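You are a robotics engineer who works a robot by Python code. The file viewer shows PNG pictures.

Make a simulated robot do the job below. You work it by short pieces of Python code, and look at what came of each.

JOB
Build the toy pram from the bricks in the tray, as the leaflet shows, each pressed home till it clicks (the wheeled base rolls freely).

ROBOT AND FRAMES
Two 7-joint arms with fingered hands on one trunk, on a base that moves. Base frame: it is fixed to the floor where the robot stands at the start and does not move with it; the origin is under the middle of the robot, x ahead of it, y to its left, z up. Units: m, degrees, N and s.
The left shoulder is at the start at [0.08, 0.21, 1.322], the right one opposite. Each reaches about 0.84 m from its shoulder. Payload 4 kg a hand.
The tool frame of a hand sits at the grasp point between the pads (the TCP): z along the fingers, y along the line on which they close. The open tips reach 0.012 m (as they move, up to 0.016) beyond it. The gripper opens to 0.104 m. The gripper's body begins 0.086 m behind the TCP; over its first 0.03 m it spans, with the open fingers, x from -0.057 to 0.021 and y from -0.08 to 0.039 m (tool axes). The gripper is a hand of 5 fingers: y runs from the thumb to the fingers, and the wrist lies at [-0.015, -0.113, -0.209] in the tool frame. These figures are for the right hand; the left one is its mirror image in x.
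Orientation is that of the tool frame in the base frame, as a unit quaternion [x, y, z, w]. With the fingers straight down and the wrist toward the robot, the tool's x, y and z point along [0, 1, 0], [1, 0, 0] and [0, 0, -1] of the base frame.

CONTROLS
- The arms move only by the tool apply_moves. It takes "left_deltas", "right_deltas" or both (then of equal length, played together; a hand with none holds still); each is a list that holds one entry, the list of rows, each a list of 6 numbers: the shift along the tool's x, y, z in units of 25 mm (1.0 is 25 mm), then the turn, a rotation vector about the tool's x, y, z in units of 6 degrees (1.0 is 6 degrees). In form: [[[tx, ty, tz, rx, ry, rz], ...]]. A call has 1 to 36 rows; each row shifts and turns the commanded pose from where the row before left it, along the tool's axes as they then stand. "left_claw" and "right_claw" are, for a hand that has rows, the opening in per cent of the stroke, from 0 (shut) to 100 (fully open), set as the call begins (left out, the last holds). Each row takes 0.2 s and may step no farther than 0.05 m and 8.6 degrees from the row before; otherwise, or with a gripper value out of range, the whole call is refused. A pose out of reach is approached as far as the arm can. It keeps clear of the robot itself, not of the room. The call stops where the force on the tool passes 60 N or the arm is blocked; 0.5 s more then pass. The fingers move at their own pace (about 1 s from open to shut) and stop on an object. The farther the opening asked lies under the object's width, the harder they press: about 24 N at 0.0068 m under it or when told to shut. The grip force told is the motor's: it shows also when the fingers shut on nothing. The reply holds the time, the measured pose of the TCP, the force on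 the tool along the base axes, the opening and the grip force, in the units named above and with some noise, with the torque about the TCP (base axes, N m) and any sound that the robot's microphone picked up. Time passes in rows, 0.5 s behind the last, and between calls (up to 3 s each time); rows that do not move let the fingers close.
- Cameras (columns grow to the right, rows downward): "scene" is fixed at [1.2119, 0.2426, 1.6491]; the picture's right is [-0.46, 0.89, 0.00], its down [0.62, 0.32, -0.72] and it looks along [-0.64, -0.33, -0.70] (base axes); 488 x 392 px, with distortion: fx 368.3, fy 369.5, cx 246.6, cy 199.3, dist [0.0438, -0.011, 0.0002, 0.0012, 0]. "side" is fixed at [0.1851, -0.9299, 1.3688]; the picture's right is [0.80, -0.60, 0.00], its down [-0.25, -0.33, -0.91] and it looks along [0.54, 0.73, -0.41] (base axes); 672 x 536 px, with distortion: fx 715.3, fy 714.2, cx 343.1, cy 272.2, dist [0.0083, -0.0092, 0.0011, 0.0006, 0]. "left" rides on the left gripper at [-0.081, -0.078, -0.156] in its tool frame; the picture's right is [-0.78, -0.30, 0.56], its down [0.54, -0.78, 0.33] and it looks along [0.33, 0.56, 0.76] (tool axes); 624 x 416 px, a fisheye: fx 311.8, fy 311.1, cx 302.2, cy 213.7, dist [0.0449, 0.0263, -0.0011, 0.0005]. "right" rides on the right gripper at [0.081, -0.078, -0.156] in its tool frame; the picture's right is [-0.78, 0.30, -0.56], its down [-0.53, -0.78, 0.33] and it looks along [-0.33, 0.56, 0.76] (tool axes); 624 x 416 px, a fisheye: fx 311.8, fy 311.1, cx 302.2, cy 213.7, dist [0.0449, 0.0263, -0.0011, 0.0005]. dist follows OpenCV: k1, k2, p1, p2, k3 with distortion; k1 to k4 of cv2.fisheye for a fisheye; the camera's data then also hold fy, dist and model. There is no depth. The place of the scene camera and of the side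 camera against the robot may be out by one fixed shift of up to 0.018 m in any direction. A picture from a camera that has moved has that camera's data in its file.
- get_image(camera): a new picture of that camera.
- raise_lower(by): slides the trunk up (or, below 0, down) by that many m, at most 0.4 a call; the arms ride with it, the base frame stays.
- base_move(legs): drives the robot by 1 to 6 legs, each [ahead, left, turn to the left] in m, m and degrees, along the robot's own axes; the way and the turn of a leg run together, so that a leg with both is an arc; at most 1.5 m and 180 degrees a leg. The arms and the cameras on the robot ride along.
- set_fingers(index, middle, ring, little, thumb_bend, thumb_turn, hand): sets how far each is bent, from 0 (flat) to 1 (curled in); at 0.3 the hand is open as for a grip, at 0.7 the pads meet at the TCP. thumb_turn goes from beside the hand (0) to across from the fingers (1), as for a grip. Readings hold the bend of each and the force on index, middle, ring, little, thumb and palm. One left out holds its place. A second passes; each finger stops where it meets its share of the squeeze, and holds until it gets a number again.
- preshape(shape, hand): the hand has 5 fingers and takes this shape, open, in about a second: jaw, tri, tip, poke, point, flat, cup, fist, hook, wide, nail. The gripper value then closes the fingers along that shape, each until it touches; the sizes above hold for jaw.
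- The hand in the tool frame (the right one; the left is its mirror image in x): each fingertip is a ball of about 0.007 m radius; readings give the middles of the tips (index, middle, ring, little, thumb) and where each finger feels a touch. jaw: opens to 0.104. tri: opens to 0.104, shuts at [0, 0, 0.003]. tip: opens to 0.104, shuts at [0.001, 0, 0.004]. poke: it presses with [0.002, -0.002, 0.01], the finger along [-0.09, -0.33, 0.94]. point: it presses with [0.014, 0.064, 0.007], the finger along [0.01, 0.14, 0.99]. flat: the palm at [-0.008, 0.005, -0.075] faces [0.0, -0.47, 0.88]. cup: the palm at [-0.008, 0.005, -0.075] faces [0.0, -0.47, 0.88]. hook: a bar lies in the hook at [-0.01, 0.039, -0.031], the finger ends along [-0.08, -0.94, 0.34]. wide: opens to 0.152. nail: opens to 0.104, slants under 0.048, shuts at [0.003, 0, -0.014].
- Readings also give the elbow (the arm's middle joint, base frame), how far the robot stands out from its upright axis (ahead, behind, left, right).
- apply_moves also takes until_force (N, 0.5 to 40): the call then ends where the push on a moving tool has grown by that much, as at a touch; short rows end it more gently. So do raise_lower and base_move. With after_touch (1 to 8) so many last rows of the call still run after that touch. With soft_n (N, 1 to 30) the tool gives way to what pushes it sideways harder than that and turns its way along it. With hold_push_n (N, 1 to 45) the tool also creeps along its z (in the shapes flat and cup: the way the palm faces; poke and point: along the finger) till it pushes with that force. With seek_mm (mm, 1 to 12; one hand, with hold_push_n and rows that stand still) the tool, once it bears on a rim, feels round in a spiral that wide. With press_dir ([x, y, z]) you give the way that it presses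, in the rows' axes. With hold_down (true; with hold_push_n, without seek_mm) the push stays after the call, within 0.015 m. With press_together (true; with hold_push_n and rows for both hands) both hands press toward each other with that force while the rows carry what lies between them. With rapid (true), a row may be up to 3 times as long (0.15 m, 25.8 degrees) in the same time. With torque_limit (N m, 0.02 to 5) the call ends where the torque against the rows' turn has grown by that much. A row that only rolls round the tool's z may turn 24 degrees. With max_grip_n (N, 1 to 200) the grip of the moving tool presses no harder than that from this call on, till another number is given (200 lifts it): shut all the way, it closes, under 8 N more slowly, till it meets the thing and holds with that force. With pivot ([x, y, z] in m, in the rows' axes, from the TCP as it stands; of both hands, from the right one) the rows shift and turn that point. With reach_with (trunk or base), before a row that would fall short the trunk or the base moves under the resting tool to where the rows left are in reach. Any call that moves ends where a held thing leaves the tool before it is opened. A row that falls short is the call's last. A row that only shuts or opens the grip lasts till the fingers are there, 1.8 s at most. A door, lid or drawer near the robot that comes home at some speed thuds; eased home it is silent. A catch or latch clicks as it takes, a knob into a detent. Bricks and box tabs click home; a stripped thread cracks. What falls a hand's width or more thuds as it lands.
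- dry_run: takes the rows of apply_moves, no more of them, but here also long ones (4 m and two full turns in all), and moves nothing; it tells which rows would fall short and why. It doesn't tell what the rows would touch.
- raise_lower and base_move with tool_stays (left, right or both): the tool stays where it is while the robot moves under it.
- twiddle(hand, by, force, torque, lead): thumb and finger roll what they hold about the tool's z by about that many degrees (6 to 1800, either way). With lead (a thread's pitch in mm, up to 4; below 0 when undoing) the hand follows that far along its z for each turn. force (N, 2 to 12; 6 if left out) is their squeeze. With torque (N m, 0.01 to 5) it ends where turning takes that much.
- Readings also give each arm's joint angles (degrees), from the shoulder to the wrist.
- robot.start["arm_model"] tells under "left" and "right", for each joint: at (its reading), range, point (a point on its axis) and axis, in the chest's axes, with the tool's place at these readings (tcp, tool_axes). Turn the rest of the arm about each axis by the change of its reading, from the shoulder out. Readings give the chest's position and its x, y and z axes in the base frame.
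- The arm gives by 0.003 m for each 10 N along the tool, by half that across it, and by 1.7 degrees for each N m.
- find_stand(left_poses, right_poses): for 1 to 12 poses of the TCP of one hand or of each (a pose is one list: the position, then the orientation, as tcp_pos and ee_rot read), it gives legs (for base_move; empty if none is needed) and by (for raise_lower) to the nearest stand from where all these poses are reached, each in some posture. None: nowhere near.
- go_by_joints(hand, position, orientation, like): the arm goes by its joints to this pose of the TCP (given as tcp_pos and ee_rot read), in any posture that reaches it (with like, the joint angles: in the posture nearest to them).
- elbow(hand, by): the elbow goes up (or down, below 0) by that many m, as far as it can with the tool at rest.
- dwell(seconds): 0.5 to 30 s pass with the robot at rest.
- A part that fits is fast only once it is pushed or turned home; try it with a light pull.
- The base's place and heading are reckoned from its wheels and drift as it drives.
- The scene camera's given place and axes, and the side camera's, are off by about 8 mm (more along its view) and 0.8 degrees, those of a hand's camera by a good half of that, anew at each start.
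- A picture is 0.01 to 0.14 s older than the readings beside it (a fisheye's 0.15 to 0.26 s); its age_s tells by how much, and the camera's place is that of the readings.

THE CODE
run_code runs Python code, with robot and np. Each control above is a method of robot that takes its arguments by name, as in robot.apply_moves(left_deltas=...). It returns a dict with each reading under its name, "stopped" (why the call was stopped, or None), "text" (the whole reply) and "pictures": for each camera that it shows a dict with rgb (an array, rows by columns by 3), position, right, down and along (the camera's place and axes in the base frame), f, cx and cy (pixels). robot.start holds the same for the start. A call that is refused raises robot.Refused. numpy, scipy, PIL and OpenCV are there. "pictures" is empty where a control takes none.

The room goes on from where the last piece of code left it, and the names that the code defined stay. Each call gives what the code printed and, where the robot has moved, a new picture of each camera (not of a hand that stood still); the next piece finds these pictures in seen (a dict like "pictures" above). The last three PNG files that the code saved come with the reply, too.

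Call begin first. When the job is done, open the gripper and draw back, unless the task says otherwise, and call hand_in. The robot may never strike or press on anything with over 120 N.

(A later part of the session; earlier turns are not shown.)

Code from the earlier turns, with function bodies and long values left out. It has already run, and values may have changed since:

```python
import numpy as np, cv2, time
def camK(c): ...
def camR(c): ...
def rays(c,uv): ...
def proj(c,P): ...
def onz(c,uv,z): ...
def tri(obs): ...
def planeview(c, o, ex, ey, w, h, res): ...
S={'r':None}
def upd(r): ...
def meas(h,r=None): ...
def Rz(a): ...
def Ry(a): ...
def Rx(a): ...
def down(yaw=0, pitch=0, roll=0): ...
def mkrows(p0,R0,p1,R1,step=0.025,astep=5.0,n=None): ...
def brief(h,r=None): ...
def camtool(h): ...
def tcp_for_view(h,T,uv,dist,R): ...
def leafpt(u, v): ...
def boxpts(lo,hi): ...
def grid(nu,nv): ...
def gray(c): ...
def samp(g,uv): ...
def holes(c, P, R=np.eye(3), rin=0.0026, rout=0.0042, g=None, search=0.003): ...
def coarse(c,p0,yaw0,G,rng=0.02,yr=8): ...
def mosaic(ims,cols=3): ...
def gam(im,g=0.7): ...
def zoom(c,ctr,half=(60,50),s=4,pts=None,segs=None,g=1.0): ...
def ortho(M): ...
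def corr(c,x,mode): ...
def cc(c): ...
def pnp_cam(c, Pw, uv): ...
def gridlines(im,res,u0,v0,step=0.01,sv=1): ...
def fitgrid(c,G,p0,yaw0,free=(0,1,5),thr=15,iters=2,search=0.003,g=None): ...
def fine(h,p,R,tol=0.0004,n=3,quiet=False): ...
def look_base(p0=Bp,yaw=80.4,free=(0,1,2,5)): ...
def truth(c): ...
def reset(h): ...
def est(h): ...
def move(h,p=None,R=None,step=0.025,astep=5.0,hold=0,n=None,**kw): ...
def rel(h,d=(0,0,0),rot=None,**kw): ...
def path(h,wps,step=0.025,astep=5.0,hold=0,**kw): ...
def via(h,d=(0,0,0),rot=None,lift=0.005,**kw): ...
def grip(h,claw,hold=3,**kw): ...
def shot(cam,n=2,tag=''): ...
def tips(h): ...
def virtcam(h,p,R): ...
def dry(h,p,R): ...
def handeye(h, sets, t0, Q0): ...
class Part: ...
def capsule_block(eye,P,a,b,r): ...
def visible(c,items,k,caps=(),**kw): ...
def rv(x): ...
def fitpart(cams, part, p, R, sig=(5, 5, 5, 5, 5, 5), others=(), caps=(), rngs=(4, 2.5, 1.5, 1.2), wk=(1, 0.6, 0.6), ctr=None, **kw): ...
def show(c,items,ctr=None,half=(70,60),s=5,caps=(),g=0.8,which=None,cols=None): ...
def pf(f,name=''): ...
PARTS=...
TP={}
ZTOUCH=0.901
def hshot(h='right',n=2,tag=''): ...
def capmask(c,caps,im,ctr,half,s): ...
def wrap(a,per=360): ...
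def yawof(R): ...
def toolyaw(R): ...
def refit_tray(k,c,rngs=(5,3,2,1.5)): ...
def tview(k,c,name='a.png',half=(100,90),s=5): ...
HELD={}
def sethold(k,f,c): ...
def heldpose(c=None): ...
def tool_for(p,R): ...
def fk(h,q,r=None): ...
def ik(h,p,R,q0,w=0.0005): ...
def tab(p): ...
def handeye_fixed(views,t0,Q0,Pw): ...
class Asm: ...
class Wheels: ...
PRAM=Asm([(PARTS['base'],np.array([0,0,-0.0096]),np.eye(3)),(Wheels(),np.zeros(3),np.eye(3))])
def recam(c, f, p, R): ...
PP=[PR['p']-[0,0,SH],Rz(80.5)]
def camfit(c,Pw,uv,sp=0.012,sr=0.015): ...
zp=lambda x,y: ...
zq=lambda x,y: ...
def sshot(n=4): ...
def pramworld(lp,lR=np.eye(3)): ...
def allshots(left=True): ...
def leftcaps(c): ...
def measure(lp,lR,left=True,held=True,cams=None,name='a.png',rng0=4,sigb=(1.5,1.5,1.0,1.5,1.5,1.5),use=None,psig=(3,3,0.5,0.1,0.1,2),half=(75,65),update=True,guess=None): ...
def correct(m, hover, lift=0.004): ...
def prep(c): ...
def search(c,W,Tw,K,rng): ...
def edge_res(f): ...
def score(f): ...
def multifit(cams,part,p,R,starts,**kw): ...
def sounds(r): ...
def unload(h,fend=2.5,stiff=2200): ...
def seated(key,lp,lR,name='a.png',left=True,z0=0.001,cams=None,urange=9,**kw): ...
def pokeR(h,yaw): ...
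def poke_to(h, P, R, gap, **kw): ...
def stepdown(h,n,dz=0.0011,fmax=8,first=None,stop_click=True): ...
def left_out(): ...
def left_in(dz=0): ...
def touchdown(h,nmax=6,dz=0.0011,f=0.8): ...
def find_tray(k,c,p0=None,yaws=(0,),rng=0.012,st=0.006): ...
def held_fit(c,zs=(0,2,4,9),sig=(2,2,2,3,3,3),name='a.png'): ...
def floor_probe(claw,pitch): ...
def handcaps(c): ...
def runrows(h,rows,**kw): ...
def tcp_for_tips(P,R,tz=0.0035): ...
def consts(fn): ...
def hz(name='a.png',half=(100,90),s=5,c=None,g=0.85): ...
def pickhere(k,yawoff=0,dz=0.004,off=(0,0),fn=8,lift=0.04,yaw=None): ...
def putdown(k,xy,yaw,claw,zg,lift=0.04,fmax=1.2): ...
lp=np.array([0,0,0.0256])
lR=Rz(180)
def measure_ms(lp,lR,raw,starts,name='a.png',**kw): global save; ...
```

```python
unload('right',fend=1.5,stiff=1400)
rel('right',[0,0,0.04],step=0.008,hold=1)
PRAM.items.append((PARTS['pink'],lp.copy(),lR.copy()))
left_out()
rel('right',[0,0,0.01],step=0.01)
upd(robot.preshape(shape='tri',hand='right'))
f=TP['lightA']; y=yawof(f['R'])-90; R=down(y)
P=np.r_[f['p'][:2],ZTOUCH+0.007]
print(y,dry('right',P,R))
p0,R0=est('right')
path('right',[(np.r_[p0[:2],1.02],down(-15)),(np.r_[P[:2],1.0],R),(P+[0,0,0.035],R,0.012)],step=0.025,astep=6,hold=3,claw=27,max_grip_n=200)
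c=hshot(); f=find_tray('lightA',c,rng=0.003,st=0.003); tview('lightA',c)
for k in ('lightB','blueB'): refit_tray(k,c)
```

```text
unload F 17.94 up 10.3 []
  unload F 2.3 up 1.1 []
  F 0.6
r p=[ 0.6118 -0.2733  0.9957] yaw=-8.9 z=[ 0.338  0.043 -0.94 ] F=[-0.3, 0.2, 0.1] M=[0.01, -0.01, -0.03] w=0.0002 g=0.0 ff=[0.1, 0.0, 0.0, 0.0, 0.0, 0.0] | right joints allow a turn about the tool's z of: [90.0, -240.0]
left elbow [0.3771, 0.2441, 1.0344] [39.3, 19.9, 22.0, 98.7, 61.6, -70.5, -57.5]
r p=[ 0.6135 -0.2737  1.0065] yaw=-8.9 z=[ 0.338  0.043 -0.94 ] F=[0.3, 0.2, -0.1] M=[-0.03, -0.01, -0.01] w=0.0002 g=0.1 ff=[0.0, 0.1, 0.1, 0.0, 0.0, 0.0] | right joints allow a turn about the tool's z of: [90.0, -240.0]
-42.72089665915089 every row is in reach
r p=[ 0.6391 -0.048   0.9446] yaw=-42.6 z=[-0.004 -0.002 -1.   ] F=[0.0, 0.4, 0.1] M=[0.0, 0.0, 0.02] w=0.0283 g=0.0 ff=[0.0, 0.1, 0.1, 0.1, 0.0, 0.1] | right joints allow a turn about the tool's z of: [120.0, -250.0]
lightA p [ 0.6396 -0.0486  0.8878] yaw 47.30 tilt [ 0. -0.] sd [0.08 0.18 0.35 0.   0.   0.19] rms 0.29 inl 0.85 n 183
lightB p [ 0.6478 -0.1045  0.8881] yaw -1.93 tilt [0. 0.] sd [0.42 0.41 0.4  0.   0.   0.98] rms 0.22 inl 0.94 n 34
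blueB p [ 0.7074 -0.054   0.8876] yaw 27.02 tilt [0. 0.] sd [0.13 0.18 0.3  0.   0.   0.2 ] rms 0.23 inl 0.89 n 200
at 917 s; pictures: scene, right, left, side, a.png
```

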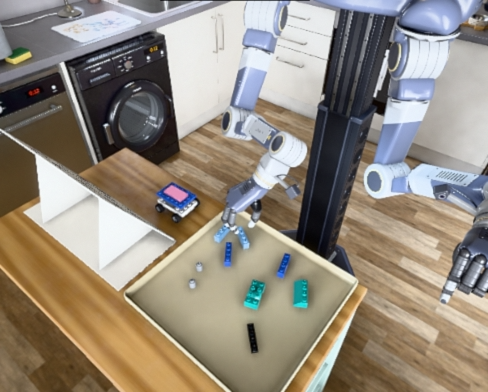

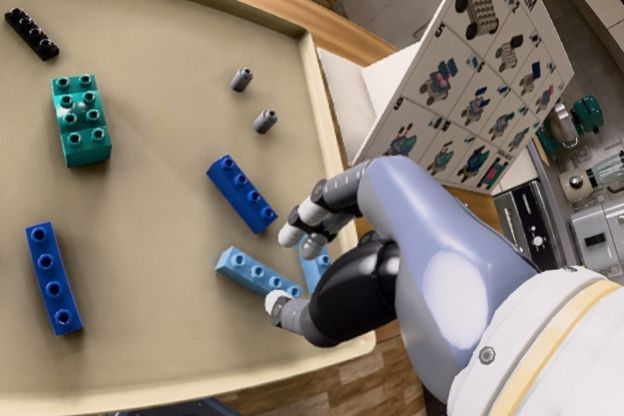

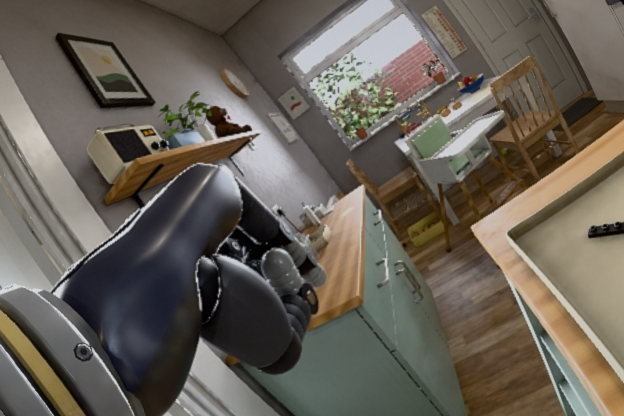

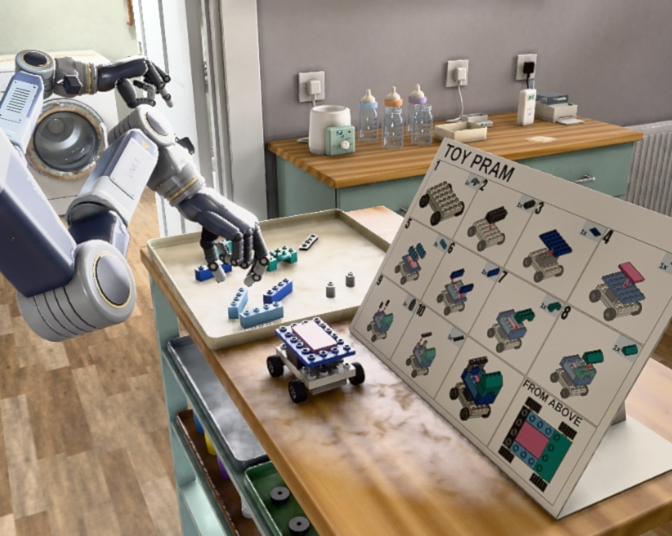

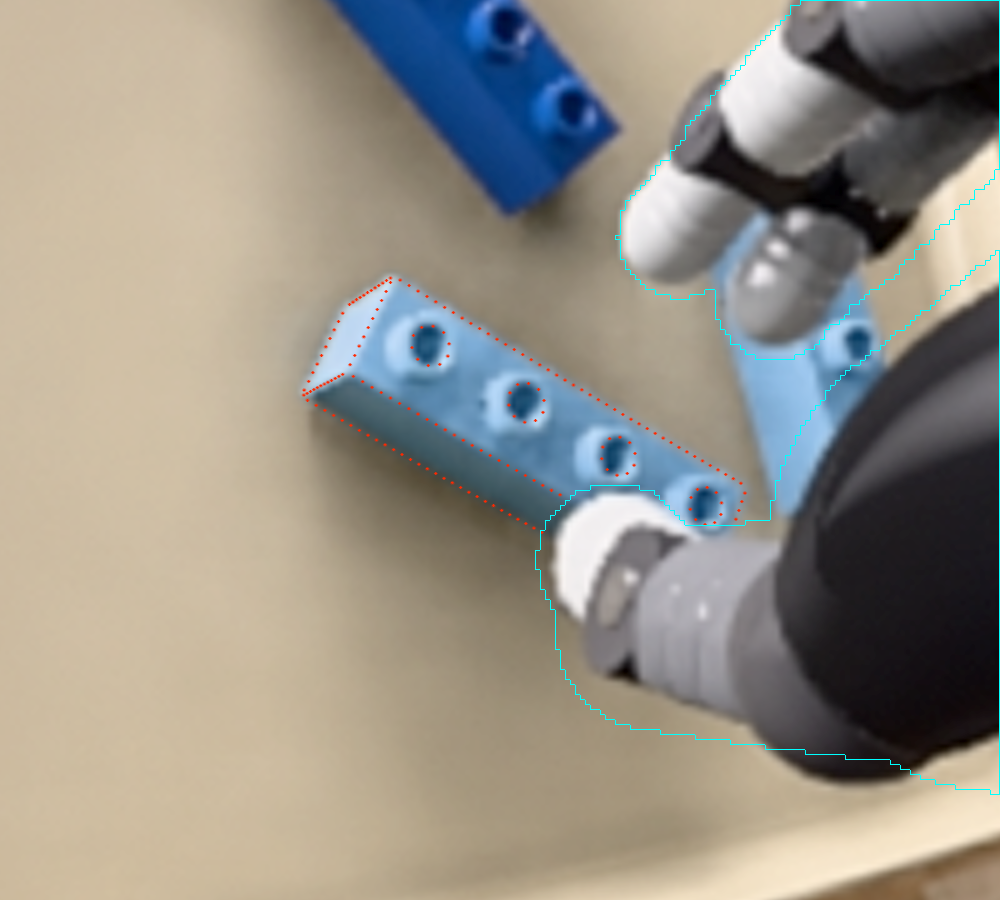

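```python
if pickhere('lightA',yawoff=-90,dz=0.0068,off=(0,0.0005),fn=6):
    grip('right',0,hold=3,max_grip_n=20)
    print(S['r'].get('right_touch'))
    c=hshot(); f=refit_tray('lightA',c); sethold('lightA',f,c)
    rel('right',[0,0,0.03],step=0.006,hold=2)
    c=hshot(); held_fit(c,zs=(0,2))
```

```text
r p=[ 0.6385 -0.0492  0.9261] yaw=-42.6 z=[-0.004  0.    -1.   ] F=[0.4, -0.4, 0.3] M=[0.01, -0.02, -0.01] w=0.0283 g=0.0 ff=[0.0, 0.0, 0.1, 0.0, 0.0, 0.0] | right joints allow a turn about the tool's z of: [110.0, -250.0]
r p=[ 0.6399 -0.0471  0.9081] yaw=-42.6 z=[-0.004  0.    -1.   ] F=[-0.2, 0.2, 0.3] M=[0.02, -0.01, 0.01] w=0.0283 g=0.0 ff=[0.1, 0.0, 0.0, 0.0, 0.1, 0.0] | right joints allow a turn about the tool's z of: [110.0, -240.0]
r p=[ 0.64   -0.0472  0.9082] yaw=-42.6 z=[-0.004  0.    -1.   ] F=[-0.4, 0.4, -0.1] M=[-0.04, 0.0, 0.03] w=0.0097 g=5.5 ff=[4.3, 2.7, 0.0, 0.1, 6.9, 0.1] | right joints allow a turn about the tool's z of: [110.0, -240.0]
[[0.0091, 0.0109, 0.0046], [-0.0091, 0.0122, 0.0044], [-0.0008, -0.0147, 0.0025]] [[0.0093, 0.0063, 0.0038], [-0.01, 0.0071, 0.0037], None, None, [0.0001, -0.0096, 0.0032]]
r p=[ 0.64   -0.0472  0.9082] yaw=-42.6 z=[-0.004  0.    -1.   ] F=[-0.3, 0.1, -0.3] M=[0.02, 0.01, -0.03] w=0.0067 g=20.5 ff=[10.6, 8.9, 0.0, 0.0, 19.5, 0.0] | right joints allow a turn about the tool's z of: [110.0, -240.0]
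[[0.0105, 0.0049, 0.0041], [-0.0095, 0.0062, 0.0038], None, None, [-0.0002, -0.0093, 0.0028]]
lightA p [ 0.6393 -0.0485  0.888 ] yaw 54.51 tilt [ 0. -0.] sd [0.13 0.22 0.36 0.   0.   0.33] rms 0.35 inl 0.74 n 122
held lightA t [-0.37 -0.54 19.9 ] long axis [ 0.9921 -0.1253 -0.0005] up [-0.0006 -0.0007 -1.    ]
r p=[ 0.6405 -0.0486  0.9375] yaw=-42.6 z=[-0.004 -0.002 -1.   ] F=[-0.3, -0.9, -0.3] M=[-0.02, -0.01, -0.02] w=0.0073 g=20.3 ff=[12.3, 8.8, 0.0, 0.0, 21.1, 0.0] | right joints allow a turn about the tool's z of: [30.0, -250.0]
 p [ 0.6397 -0.0484  0.9157] yaw 51.64 tilt [ 1.39 -2.21] sd [0.19 0.36 0.75 0.55 0.47 0.35] rms 0.21 inl 0.92 n 118
[69. 69. 69. 69.]
in tool [-0.1 -0.4 22.1] touch [[0.0105, 0.0059, 0.0052], [-0.0096, 0.0065, 0.0029], None, None, [0.0006, -0.0078, 0.0026]] tips [[9.7, 9.4, 4.4], [-8.4, 11.1, 4.0], [1.7, -13.8, 2.8]]
at 926 s; pictures: scene, right, side, a.png
```

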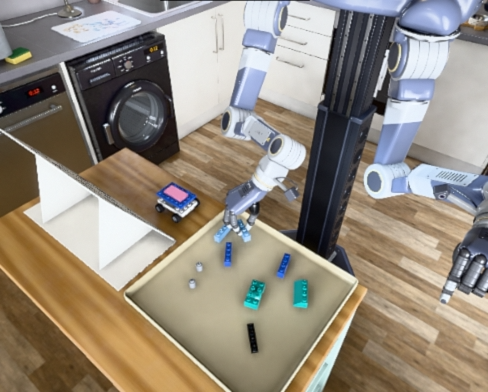

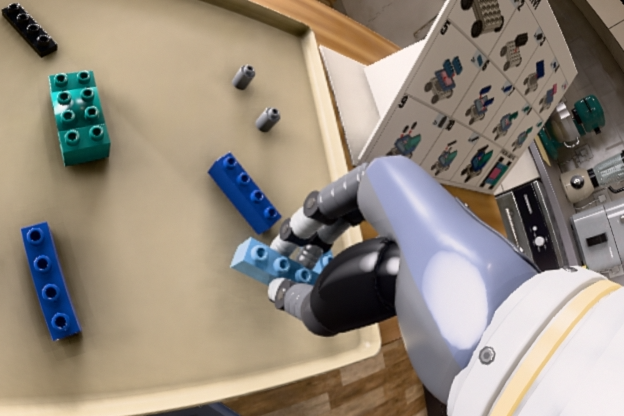

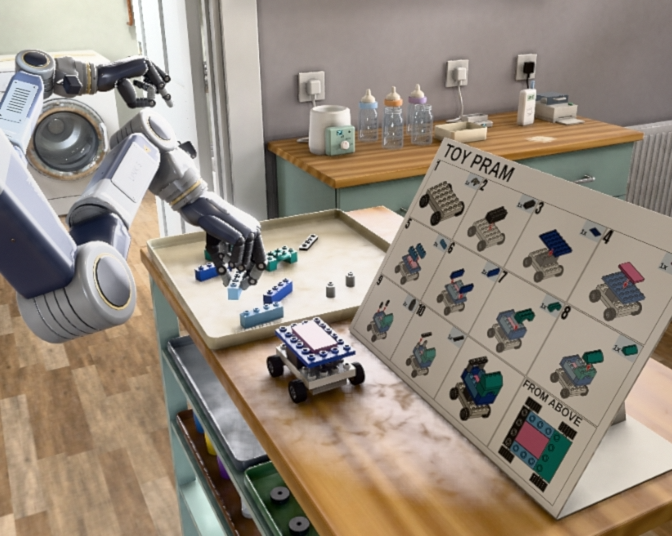

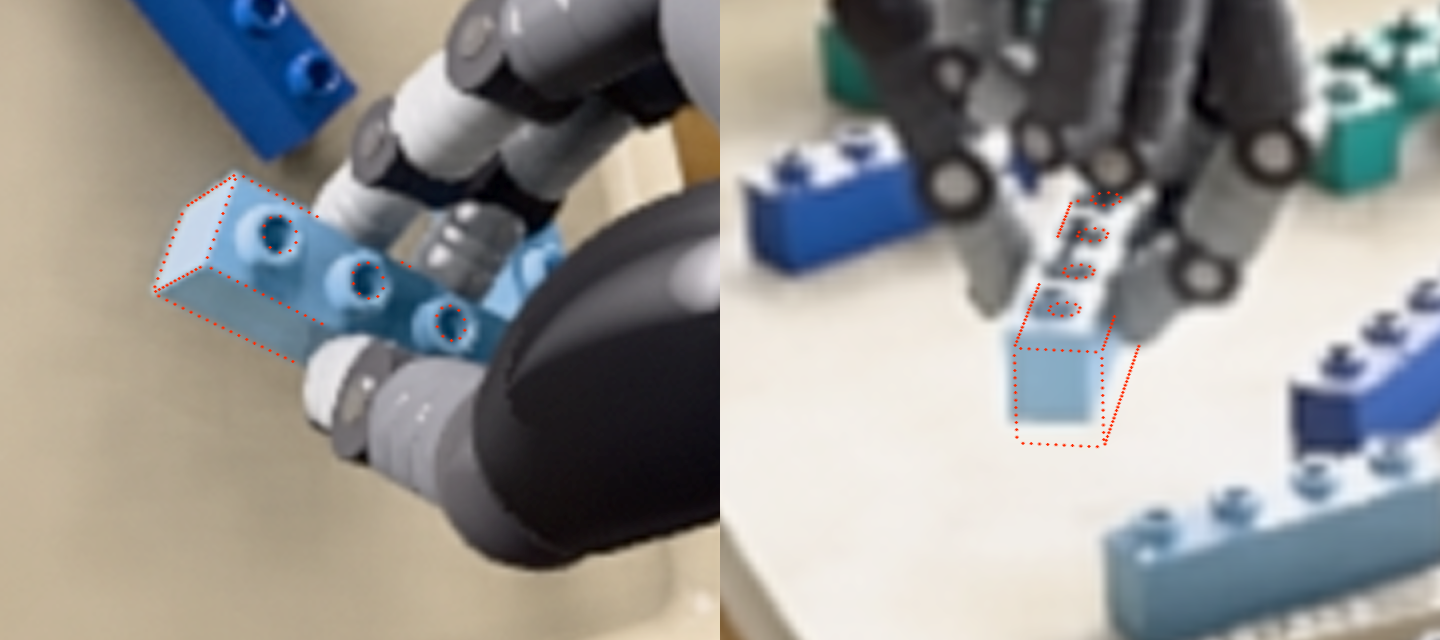

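```python
def goto_hover(lp,lR,hover=0.022,zc=None):
    pw,Rw=pramworld(lp,lR)
    tp,tR=tool_for(pw+[0,0,hover],Rw)
    tR0=down(toolyaw(tR))
    p0,R0=est('right')
    zc=zc or max(tp[2]+0.03,0.99)
    path('right',[(np.r_[p0[:2],zc],R0,0.015),(np.r_[tp[:2],zc],tR0,0.02),(tp,tR0,0.008)],astep=5,hold=2)
HELD['Q']=HELD['Q']@Rz(-2.5)
lp=np.array([0,0.024,0.0256]); lR=Rz(0)
goto_hover(lp,lR)
left_in()
m=measure(lp,lR,left=True,urange=5,sigb=(1.5,1.5,1.5,2.5,2.5,3))
brief('right'); print(np.array(S['r']['right_fingertips'])[[0,1,4]].round(4).tolist())
```

```text
r p=[ 0.5991 -0.2691  0.9847] yaw=-12.8 z=[ 0.001 -0.002 -1.   ] F=[-0.2, 0.1, -0.8] M=[-0.01, 0.01, 0.0] w=0.0063 g=19.6 ff=[10.3, 9.2, 0.0, 0.0, 19.7, 0.1] | right joints allow a turn about the tool's z of: [60.0, -210.0]
left elbow [0.4329, 0.171, 1.0555] [-8.7, 30.6, -11.7, 64.0, 72.7, -61.3, -74.8]
   right pram dx [ 0.36  0.4   0.03  0.17  0.17 -0.1 ] rms 0.27 inl 0.87 n 602
   left pram dx [-1.41 -0.55 -0.37  0.11  0.22 -0.13] rms 0.30 inl 0.78 n 887
   side pram dx [ 0.97  0.73 -0.78 -0.11 -0.06 -0.12] rms 0.24 inl 0.89 n 893
pram moved [-0.47 -0.09  0.03] yaw 82.15 tilt [ 0.01 -0.07]
   scores [230. 230. 229. 229. 229.] [0.0, 0.0, 0.0, 0.0, 0.0]
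   right brick [ 2.08  0.86 22.38] [ 1.57 -4.48  2.67] sd [0.14 0.12 0.33] rms 0.25 inl 0.88 n 121
   left brick [ 1.94  1.13 22.4 ] [ 1.61 -4.46  1.98] sd [0.08 0.35 0.19] rms 0.22 inl 0.89 n 147
   side brick [ 2.09  1.29 22.38] [ 1.59 -4.43  2.35] sd [0.23 0.37 0.41] rms 0.30 inl 0.83 n 141
BRICK off (u,v,z) mm [ 2.03  1.12 22.4 ] rot [ 1.57 -4.47  2.05] sd [0.07 0.11 0.09 0.21 0.29 0.15] rms 0.26 inl 0.86
r p=[ 0.5987 -0.2695  0.9842] yaw=-12.7 z=[ 0.  0. -1.] F=[0.9, 0.6, -0.3] M=[-0.05, 0.0, -0.03] w=0.0073 g=20.0 ff=[9.9, 9.1, 0.0, 0.0, 19.1, 0.0]
[[0.008, 0.0083, 0.0039], [-0.0092, 0.0113, 0.0033], [0.0001, -0.014, 0.0032]]
at 940 s; pictures: scene, right, left, side, a.png
```

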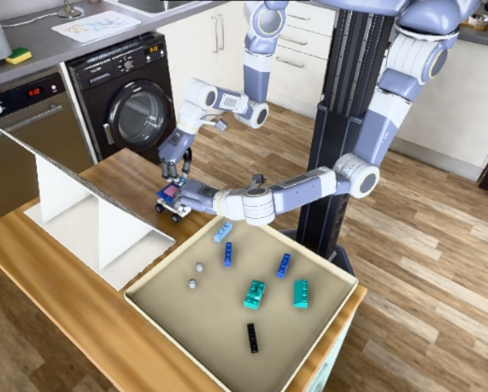

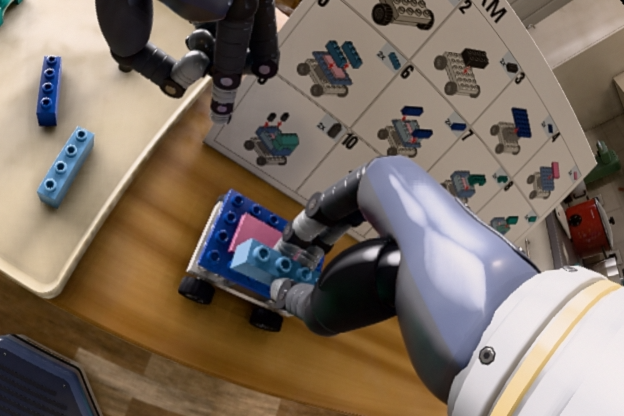

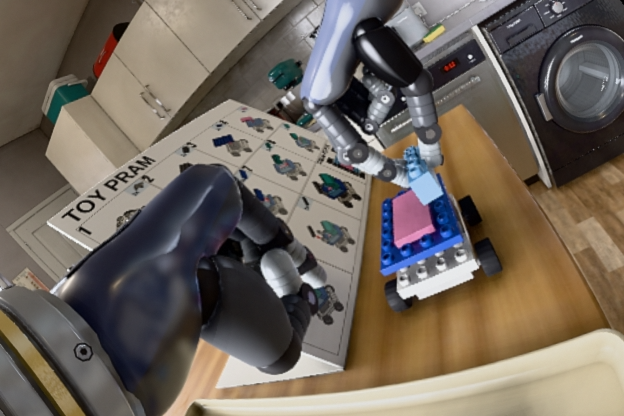

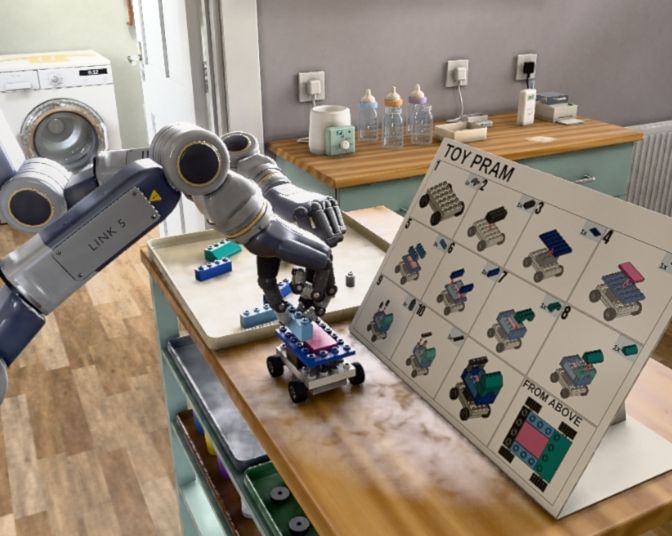

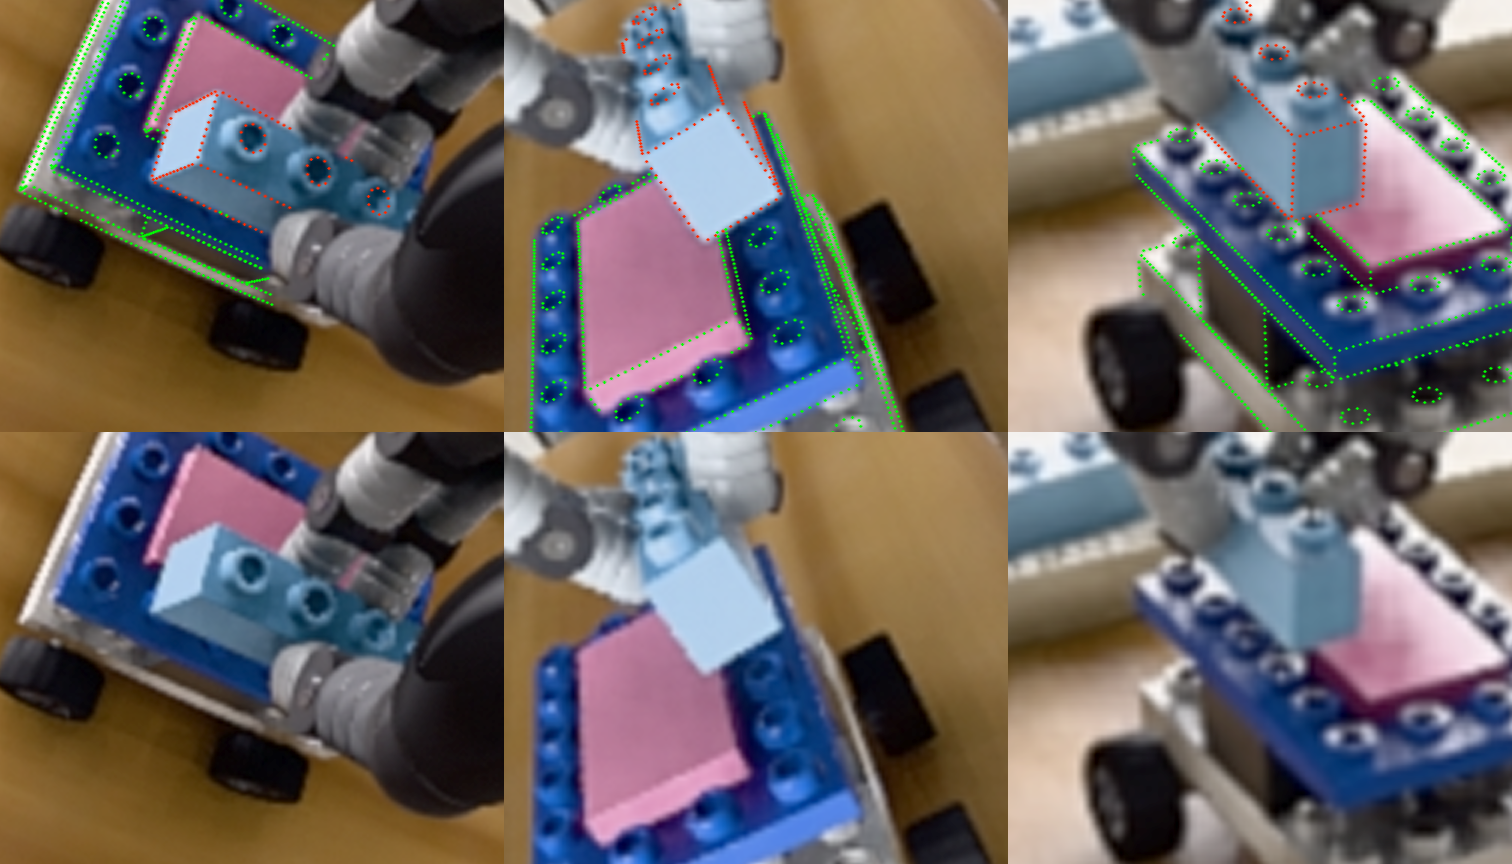

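```python
correct(m,0.010)
m=measure(lp,lR,left=True,sigb=(1.5,1.5,1.5,2.5,2.5,3))
brief('right'); print(np.array(S['r']['right_fingertips'])[[0,1,4]].round(4).tolist())
```

```text
right pram dx [ 0.31  0.01 -0.29  0.19  0.24  0.03] rms 0.27 inl 0.89 n 576
   left pram dx [-1.08 -1.8  -1.4   0.11 -0.01  0.13] rms 0.35 inl 0.65 n 806
   side pram dx [ 0.57  0.63 -0.55 -0.05 -0.06 -0.14] rms 0.23 inl 0.90 n 794
pram moved [-0.75  0.33  0.03] yaw 82.12 tilt [ 0.02 -0.06]
   scores [213. 213. 213. 213. 213.] [0.0, 0.0, 0.0, 0.0, 0.1]
   right brick [ 0.95  0.19 10.62] [-0.04 -0.52  0.31] sd [0.14 0.13 0.33] rms 0.23 inl 0.88 n 122
   left brick [ 0.83  0.88 10.65] [-0.09 -0.56 -0.72] sd [0.09 0.33 0.2 ] rms 0.23 inl 0.88 n 148
   side brick [ 0.6   0.74 10.62] [-0.06 -0.55 -0.17] sd [0.23 0.37 0.44] rms 0.26 inl 0.87 n 143
BRICK off (u,v,z) mm [ 0.94  0.66 10.65] rot [-0.06 -0.59 -0.42] sd [0.08 0.13 0.1  0.23 0.33 0.15] rms 0.27 inl 0.86
r p=[ 0.5993 -0.2692  0.9724] yaw=-14.8 z=[ 0.017 -0.081 -0.997] F=[-0.2, 0.4, -0.3] M=[0.02, 0.0, 0.01] w=0.0073 g=20.3 ff=[10.0, 9.1, 0.1, 0.1, 19.0, 0.1]
[[0.008, 0.0083, 0.0039], [-0.0092, 0.0113, 0.0033], [0.0001, -0.014, 0.0032]]
at 943 s; pictures: scene, right, side, a.png
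```

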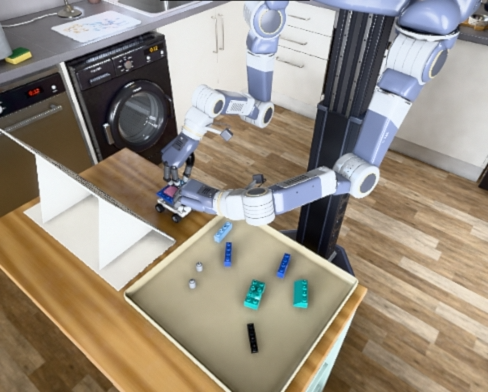

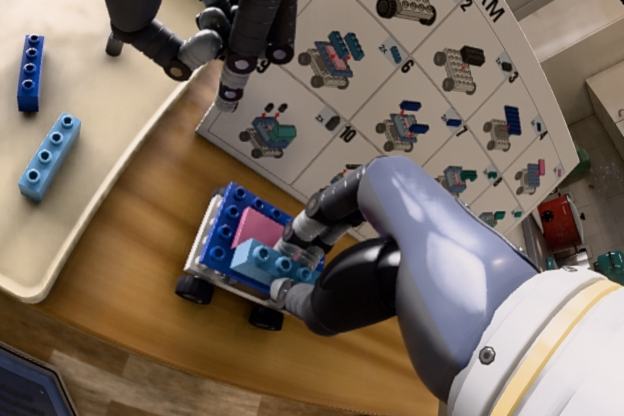

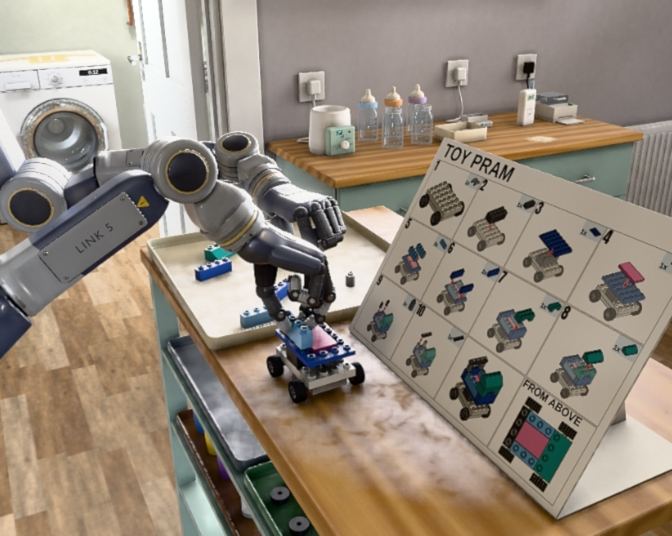

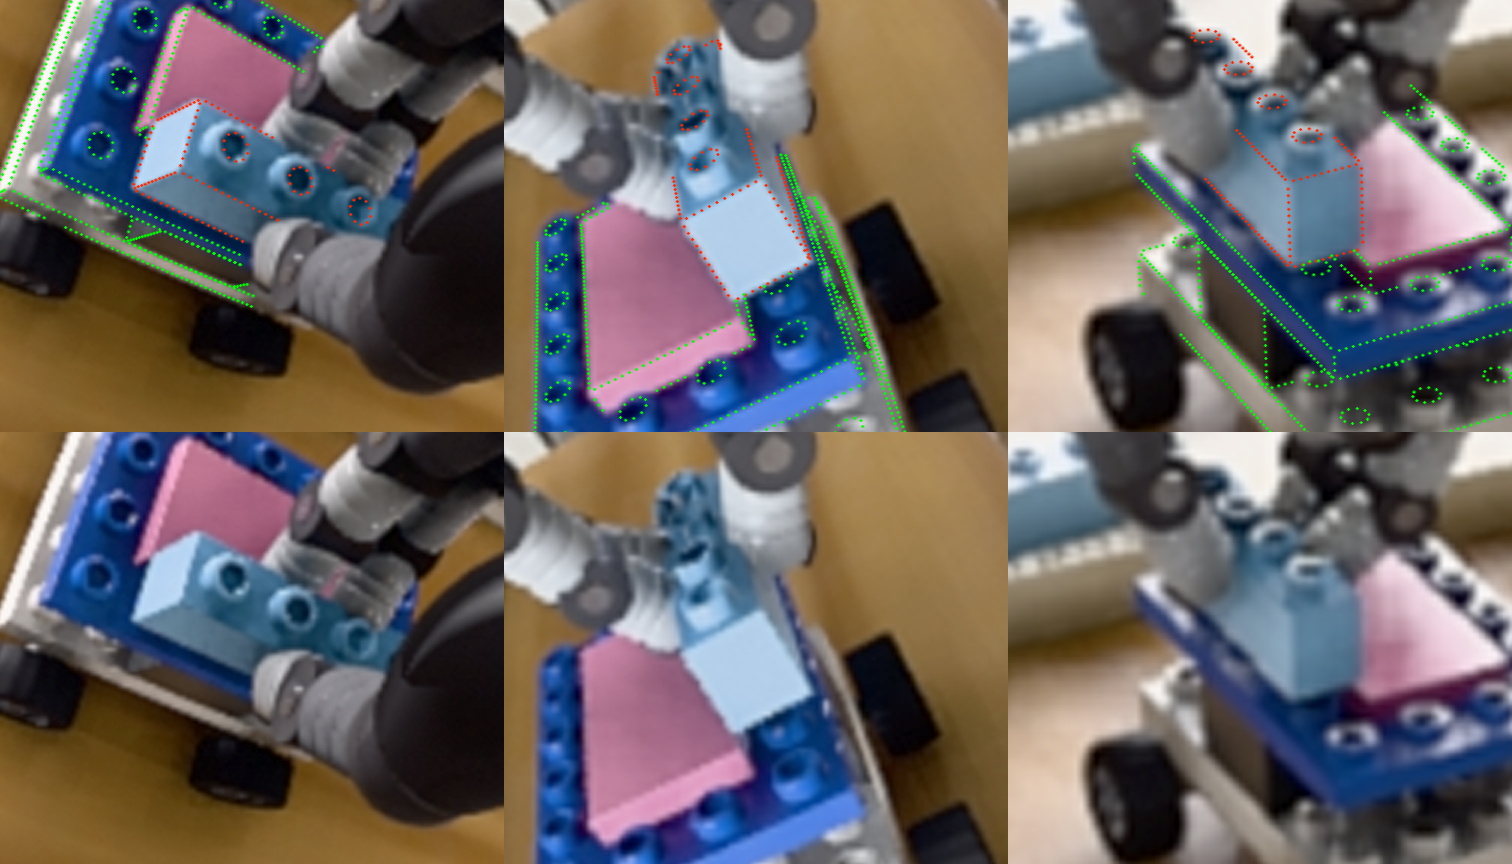

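```python
rel('right',PP[1]@np.array([-0.0008,-0.0001,-0.0035]),n=1,hold=2,quiet=True)
stepdown('right',6,dz=0.0011,fmax=3)
m=measure(lp,lR,left=True,sigb=(1.5,1.5,1.5,2.5,2.5,3))
```

```text
down 1.1 p [0.5987, -0.2704, 0.9681] F [-0.1  -0.21 -0.2 ] ff [10.0, 9.1, 19.0] tip [8.  8.3 3.9] []
down 2.2 p [0.5994, -0.2705, 0.966] F [-0.48 -0.01 -0.32] ff [10.0, 9.1, 19.0] tip [8.  8.3 3.9] []
down 3.3 p [0.6008, -0.2702, 0.9658] F [-0.58  0.76  0.2 ] ff [9.9, 8.8, 19.4] tip [8.  8.3 3.9] []
down 4.4 p [0.5991, -0.2707, 0.9654] F [-0.09 -0.17  1.82] ff [9.9, 9.3, 19.6] tip [8.  8.3 3.9] []
down 5.5 p [0.5993, -0.2703, 0.9651] F [-0.53  0.45  2.69] ff [10.0, 9.0, 20.2] tip [8.  8.3 3.9] []
down 6.6 p [0.6001, -0.2711, 0.9643] F [-0.98  0.03  5.47] ff [10.2, 9.1, 20.7] tip [8.  8.3 3.9] []
   right pram dx [ 0.32  0.09 -0.07  0.24  0.08  0.08] rms 0.27 inl 0.87 n 549
   left pram dx [-1.46 -0.73 -0.67  0.12  0.22  0.02] rms 0.28 inl 0.81 n 756
   side pram dx [ 0.36  0.44 -0.41 -0.12 -0.06  0.04] rms 0.26 inl 0.87 n 738
pram moved [-1.21  0.1   0.03] yaw 82.21 tilt [ 0.02 -0.05]
   scores [219. 219. 219. 219. 218.] [0.0, 0.0, 0.0, 0.0, 0.0]
   right brick [ 0.07 -0.31  3.07] [ 0.1  -0.11  0.04] sd [0.14 0.13 0.32] rms 0.24 inl 0.84 n 123
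   left brick [-0.01  0.05  3.09] [ 0.08 -0.13 -0.39] sd [0.09 0.31 0.2 ] rms 0.28 inl 0.82 n 158
   side brick [0.04 0.09 3.08] [ 0.1  -0.1   0.08] sd [0.22 0.36 0.41] rms 0.25 inl 0.85 n 143
BRICK off (u,v,z) mm [ 0.08 -0.08  3.1 ] rot [ 0.09 -0.14 -0.27] sd [0.09 0.12 0.1  0.22 0.32 0.15] rms 0.27 inl 0.83
at 949 s; pictures: scene, right, side, a.png
```

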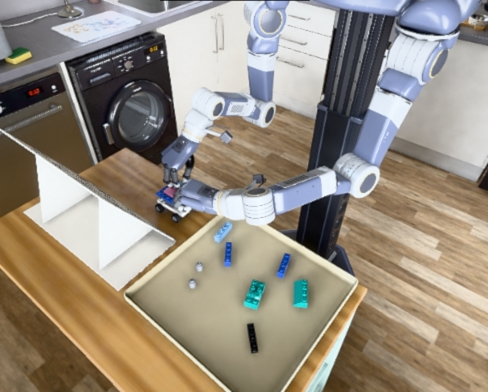

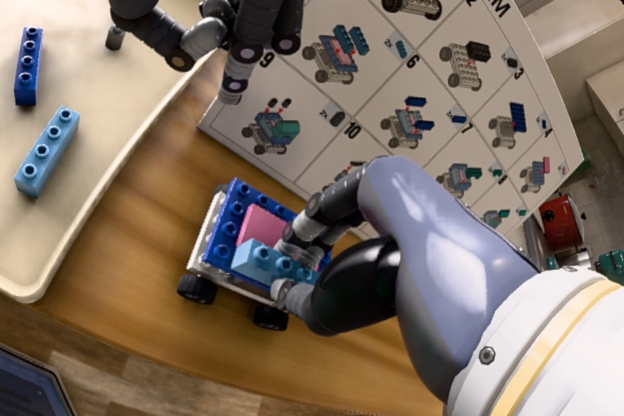

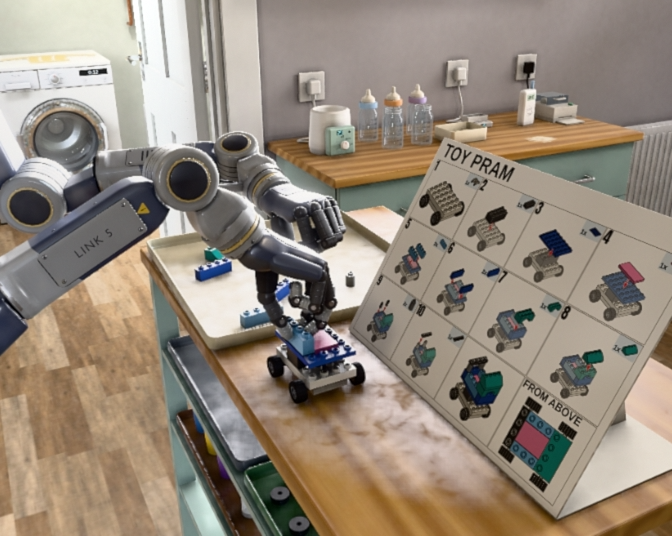

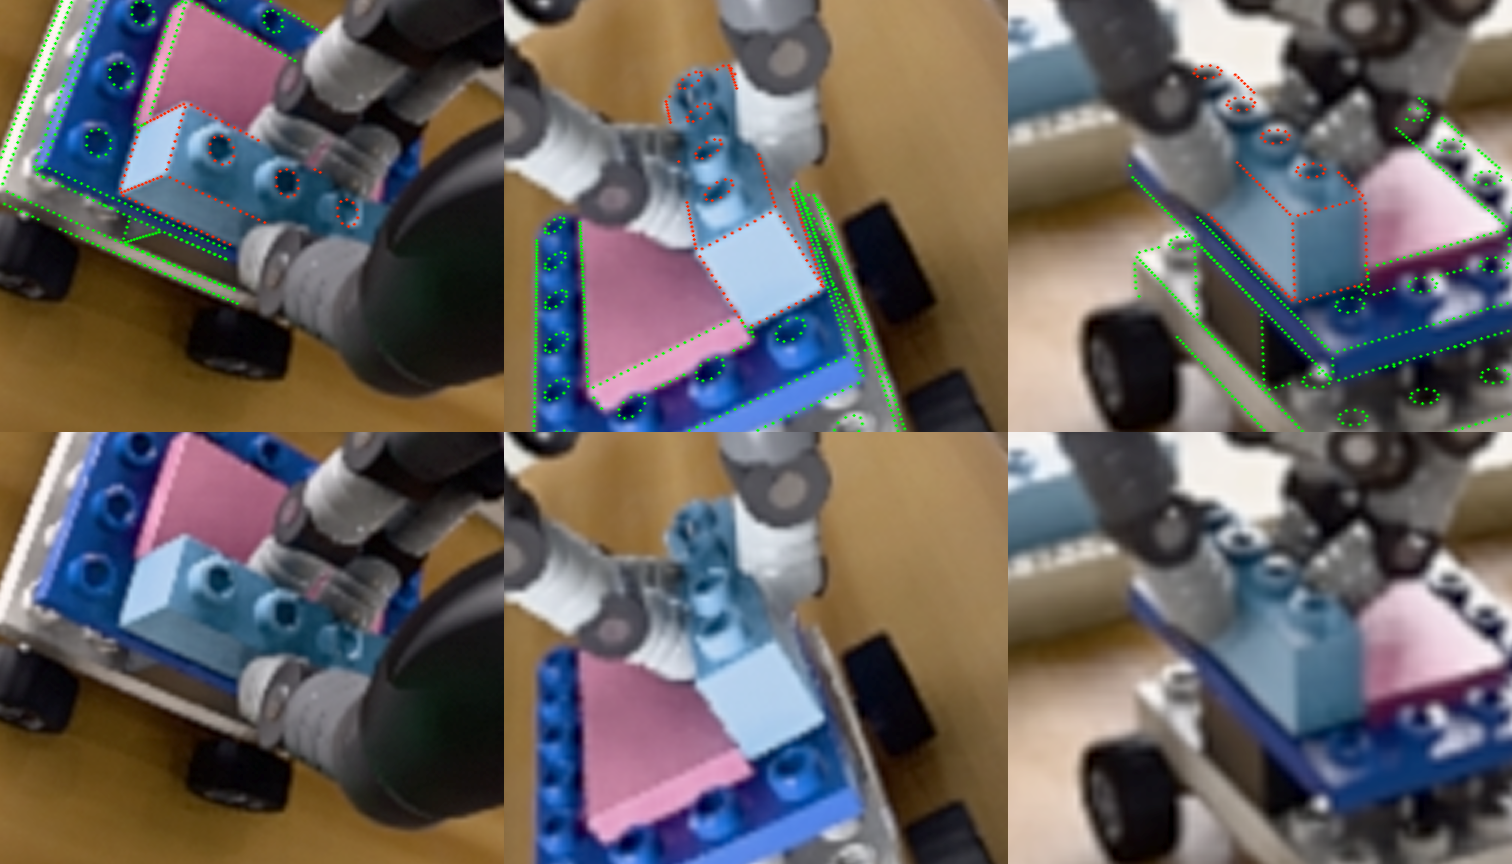

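```python
stepdown('right',10,dz=0.0011,fmax=15)
print(S['r'].get('right_touch'))
m=measure(lp,lR,left=True,sigb=(1.5,1.5,1.5,2.5,2.5,3))
```

```text
down 1.1 p [0.6003, -0.2706, 0.964] F [-1.82  0.16  6.8 ] ff [10.3, 8.9, 21.5] tip [8.  8.3 3.9] []
down 2.2 p [0.5994, -0.2709, 0.9628] F [-0.88  0.05  8.62] ff [11.0, 8.6, 21.1] tip [8.  8.3 3.9] []
down 3.3 p [0.5993, -0.271, 0.9628] F [-1.14  0.04  8.25] ff [11.1, 8.5, 21.0] tip [8.  8.3 3.9] []
down 4.4 p [0.5991, -0.27, 0.9609] F [-1.8   0.41  9.03] ff [12.6, 7.8, 21.6] tip [8.  8.3 3.9] []
down 5.5 p [0.5989, -0.2699, 0.9609] F [-0.76 -0.19  9.19] ff [13.3, 8.3, 20.8] tip [8.  8.3 3.9] []
down 6.6 p [0.5988, -0.2707, 0.9623] F [-1.99  0.65 11.48] ff [15.0, 7.9, 21.5] tip [8.  8.3 3.9] []
down 7.7 p [0.5993, -0.2711, 0.9616] F [-2.28  0.46 13.2 ] ff [16.7, 7.8, 21.7] tip [8.  8.3 3.9] []
down 8.8 p [0.6007, -0.2696, 0.9613] F [-2.74 -0.02 15.33] ff [18.4, 7.7, 22.5] tip [8.  8.3 3.9] []
[[0.0102, 0.0071, 0.007], [-0.0096, 0.0076, 0.0025], None, None, [0.0, -0.0088, 0.0029]]
   right pram dx [ 0.39  0.14 -0.21  0.25  0.21 -0.04] rms 0.28 inl 0.85 n 541
   left pram dx [-1.35 -1.15 -0.77  0.11  0.3  -0.17] rms 0.27 inl 0.82 n 737
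   side pram dx [ 0.55  0.48 -0.58 -0.09 -0.08 -0.05] rms 0.25 inl 0.89 n 707
pram moved [1.16 0.31 0.03] yaw 82.27 tilt [ 0.   -0.08]
   scores [206. 206. 205. 206. 206.] [0.1, 0.0, 0.0, 0.0, 0.0]
   right brick [ 0.03 -0.17  0.28] [ 1.73 -0.85 -0.21] sd [0.14 0.13 0.3 ] rms 0.26 inl 0.82 n 124
   left brick [-0.13  0.13  0.31] [ 1.77 -0.82 -0.17] sd [0.09 0.32 0.17] rms 0.25 inl 0.89 n 156
   side brick [-0.39  0.69  0.29] [ 1.79 -0.87 -0.04] sd [0.22 0.38 0.38] rms 0.24 inl 0.90 n 138
BRICK off (u,v,z) mm [0.07 0.15 0.31] rot [ 1.78 -0.9  -0.41] sd [0.09 0.13 0.11 0.22 0.34 0.14] rms 0.30 inl 0.87
at 956 s; pictures: scene, side, a.png
```

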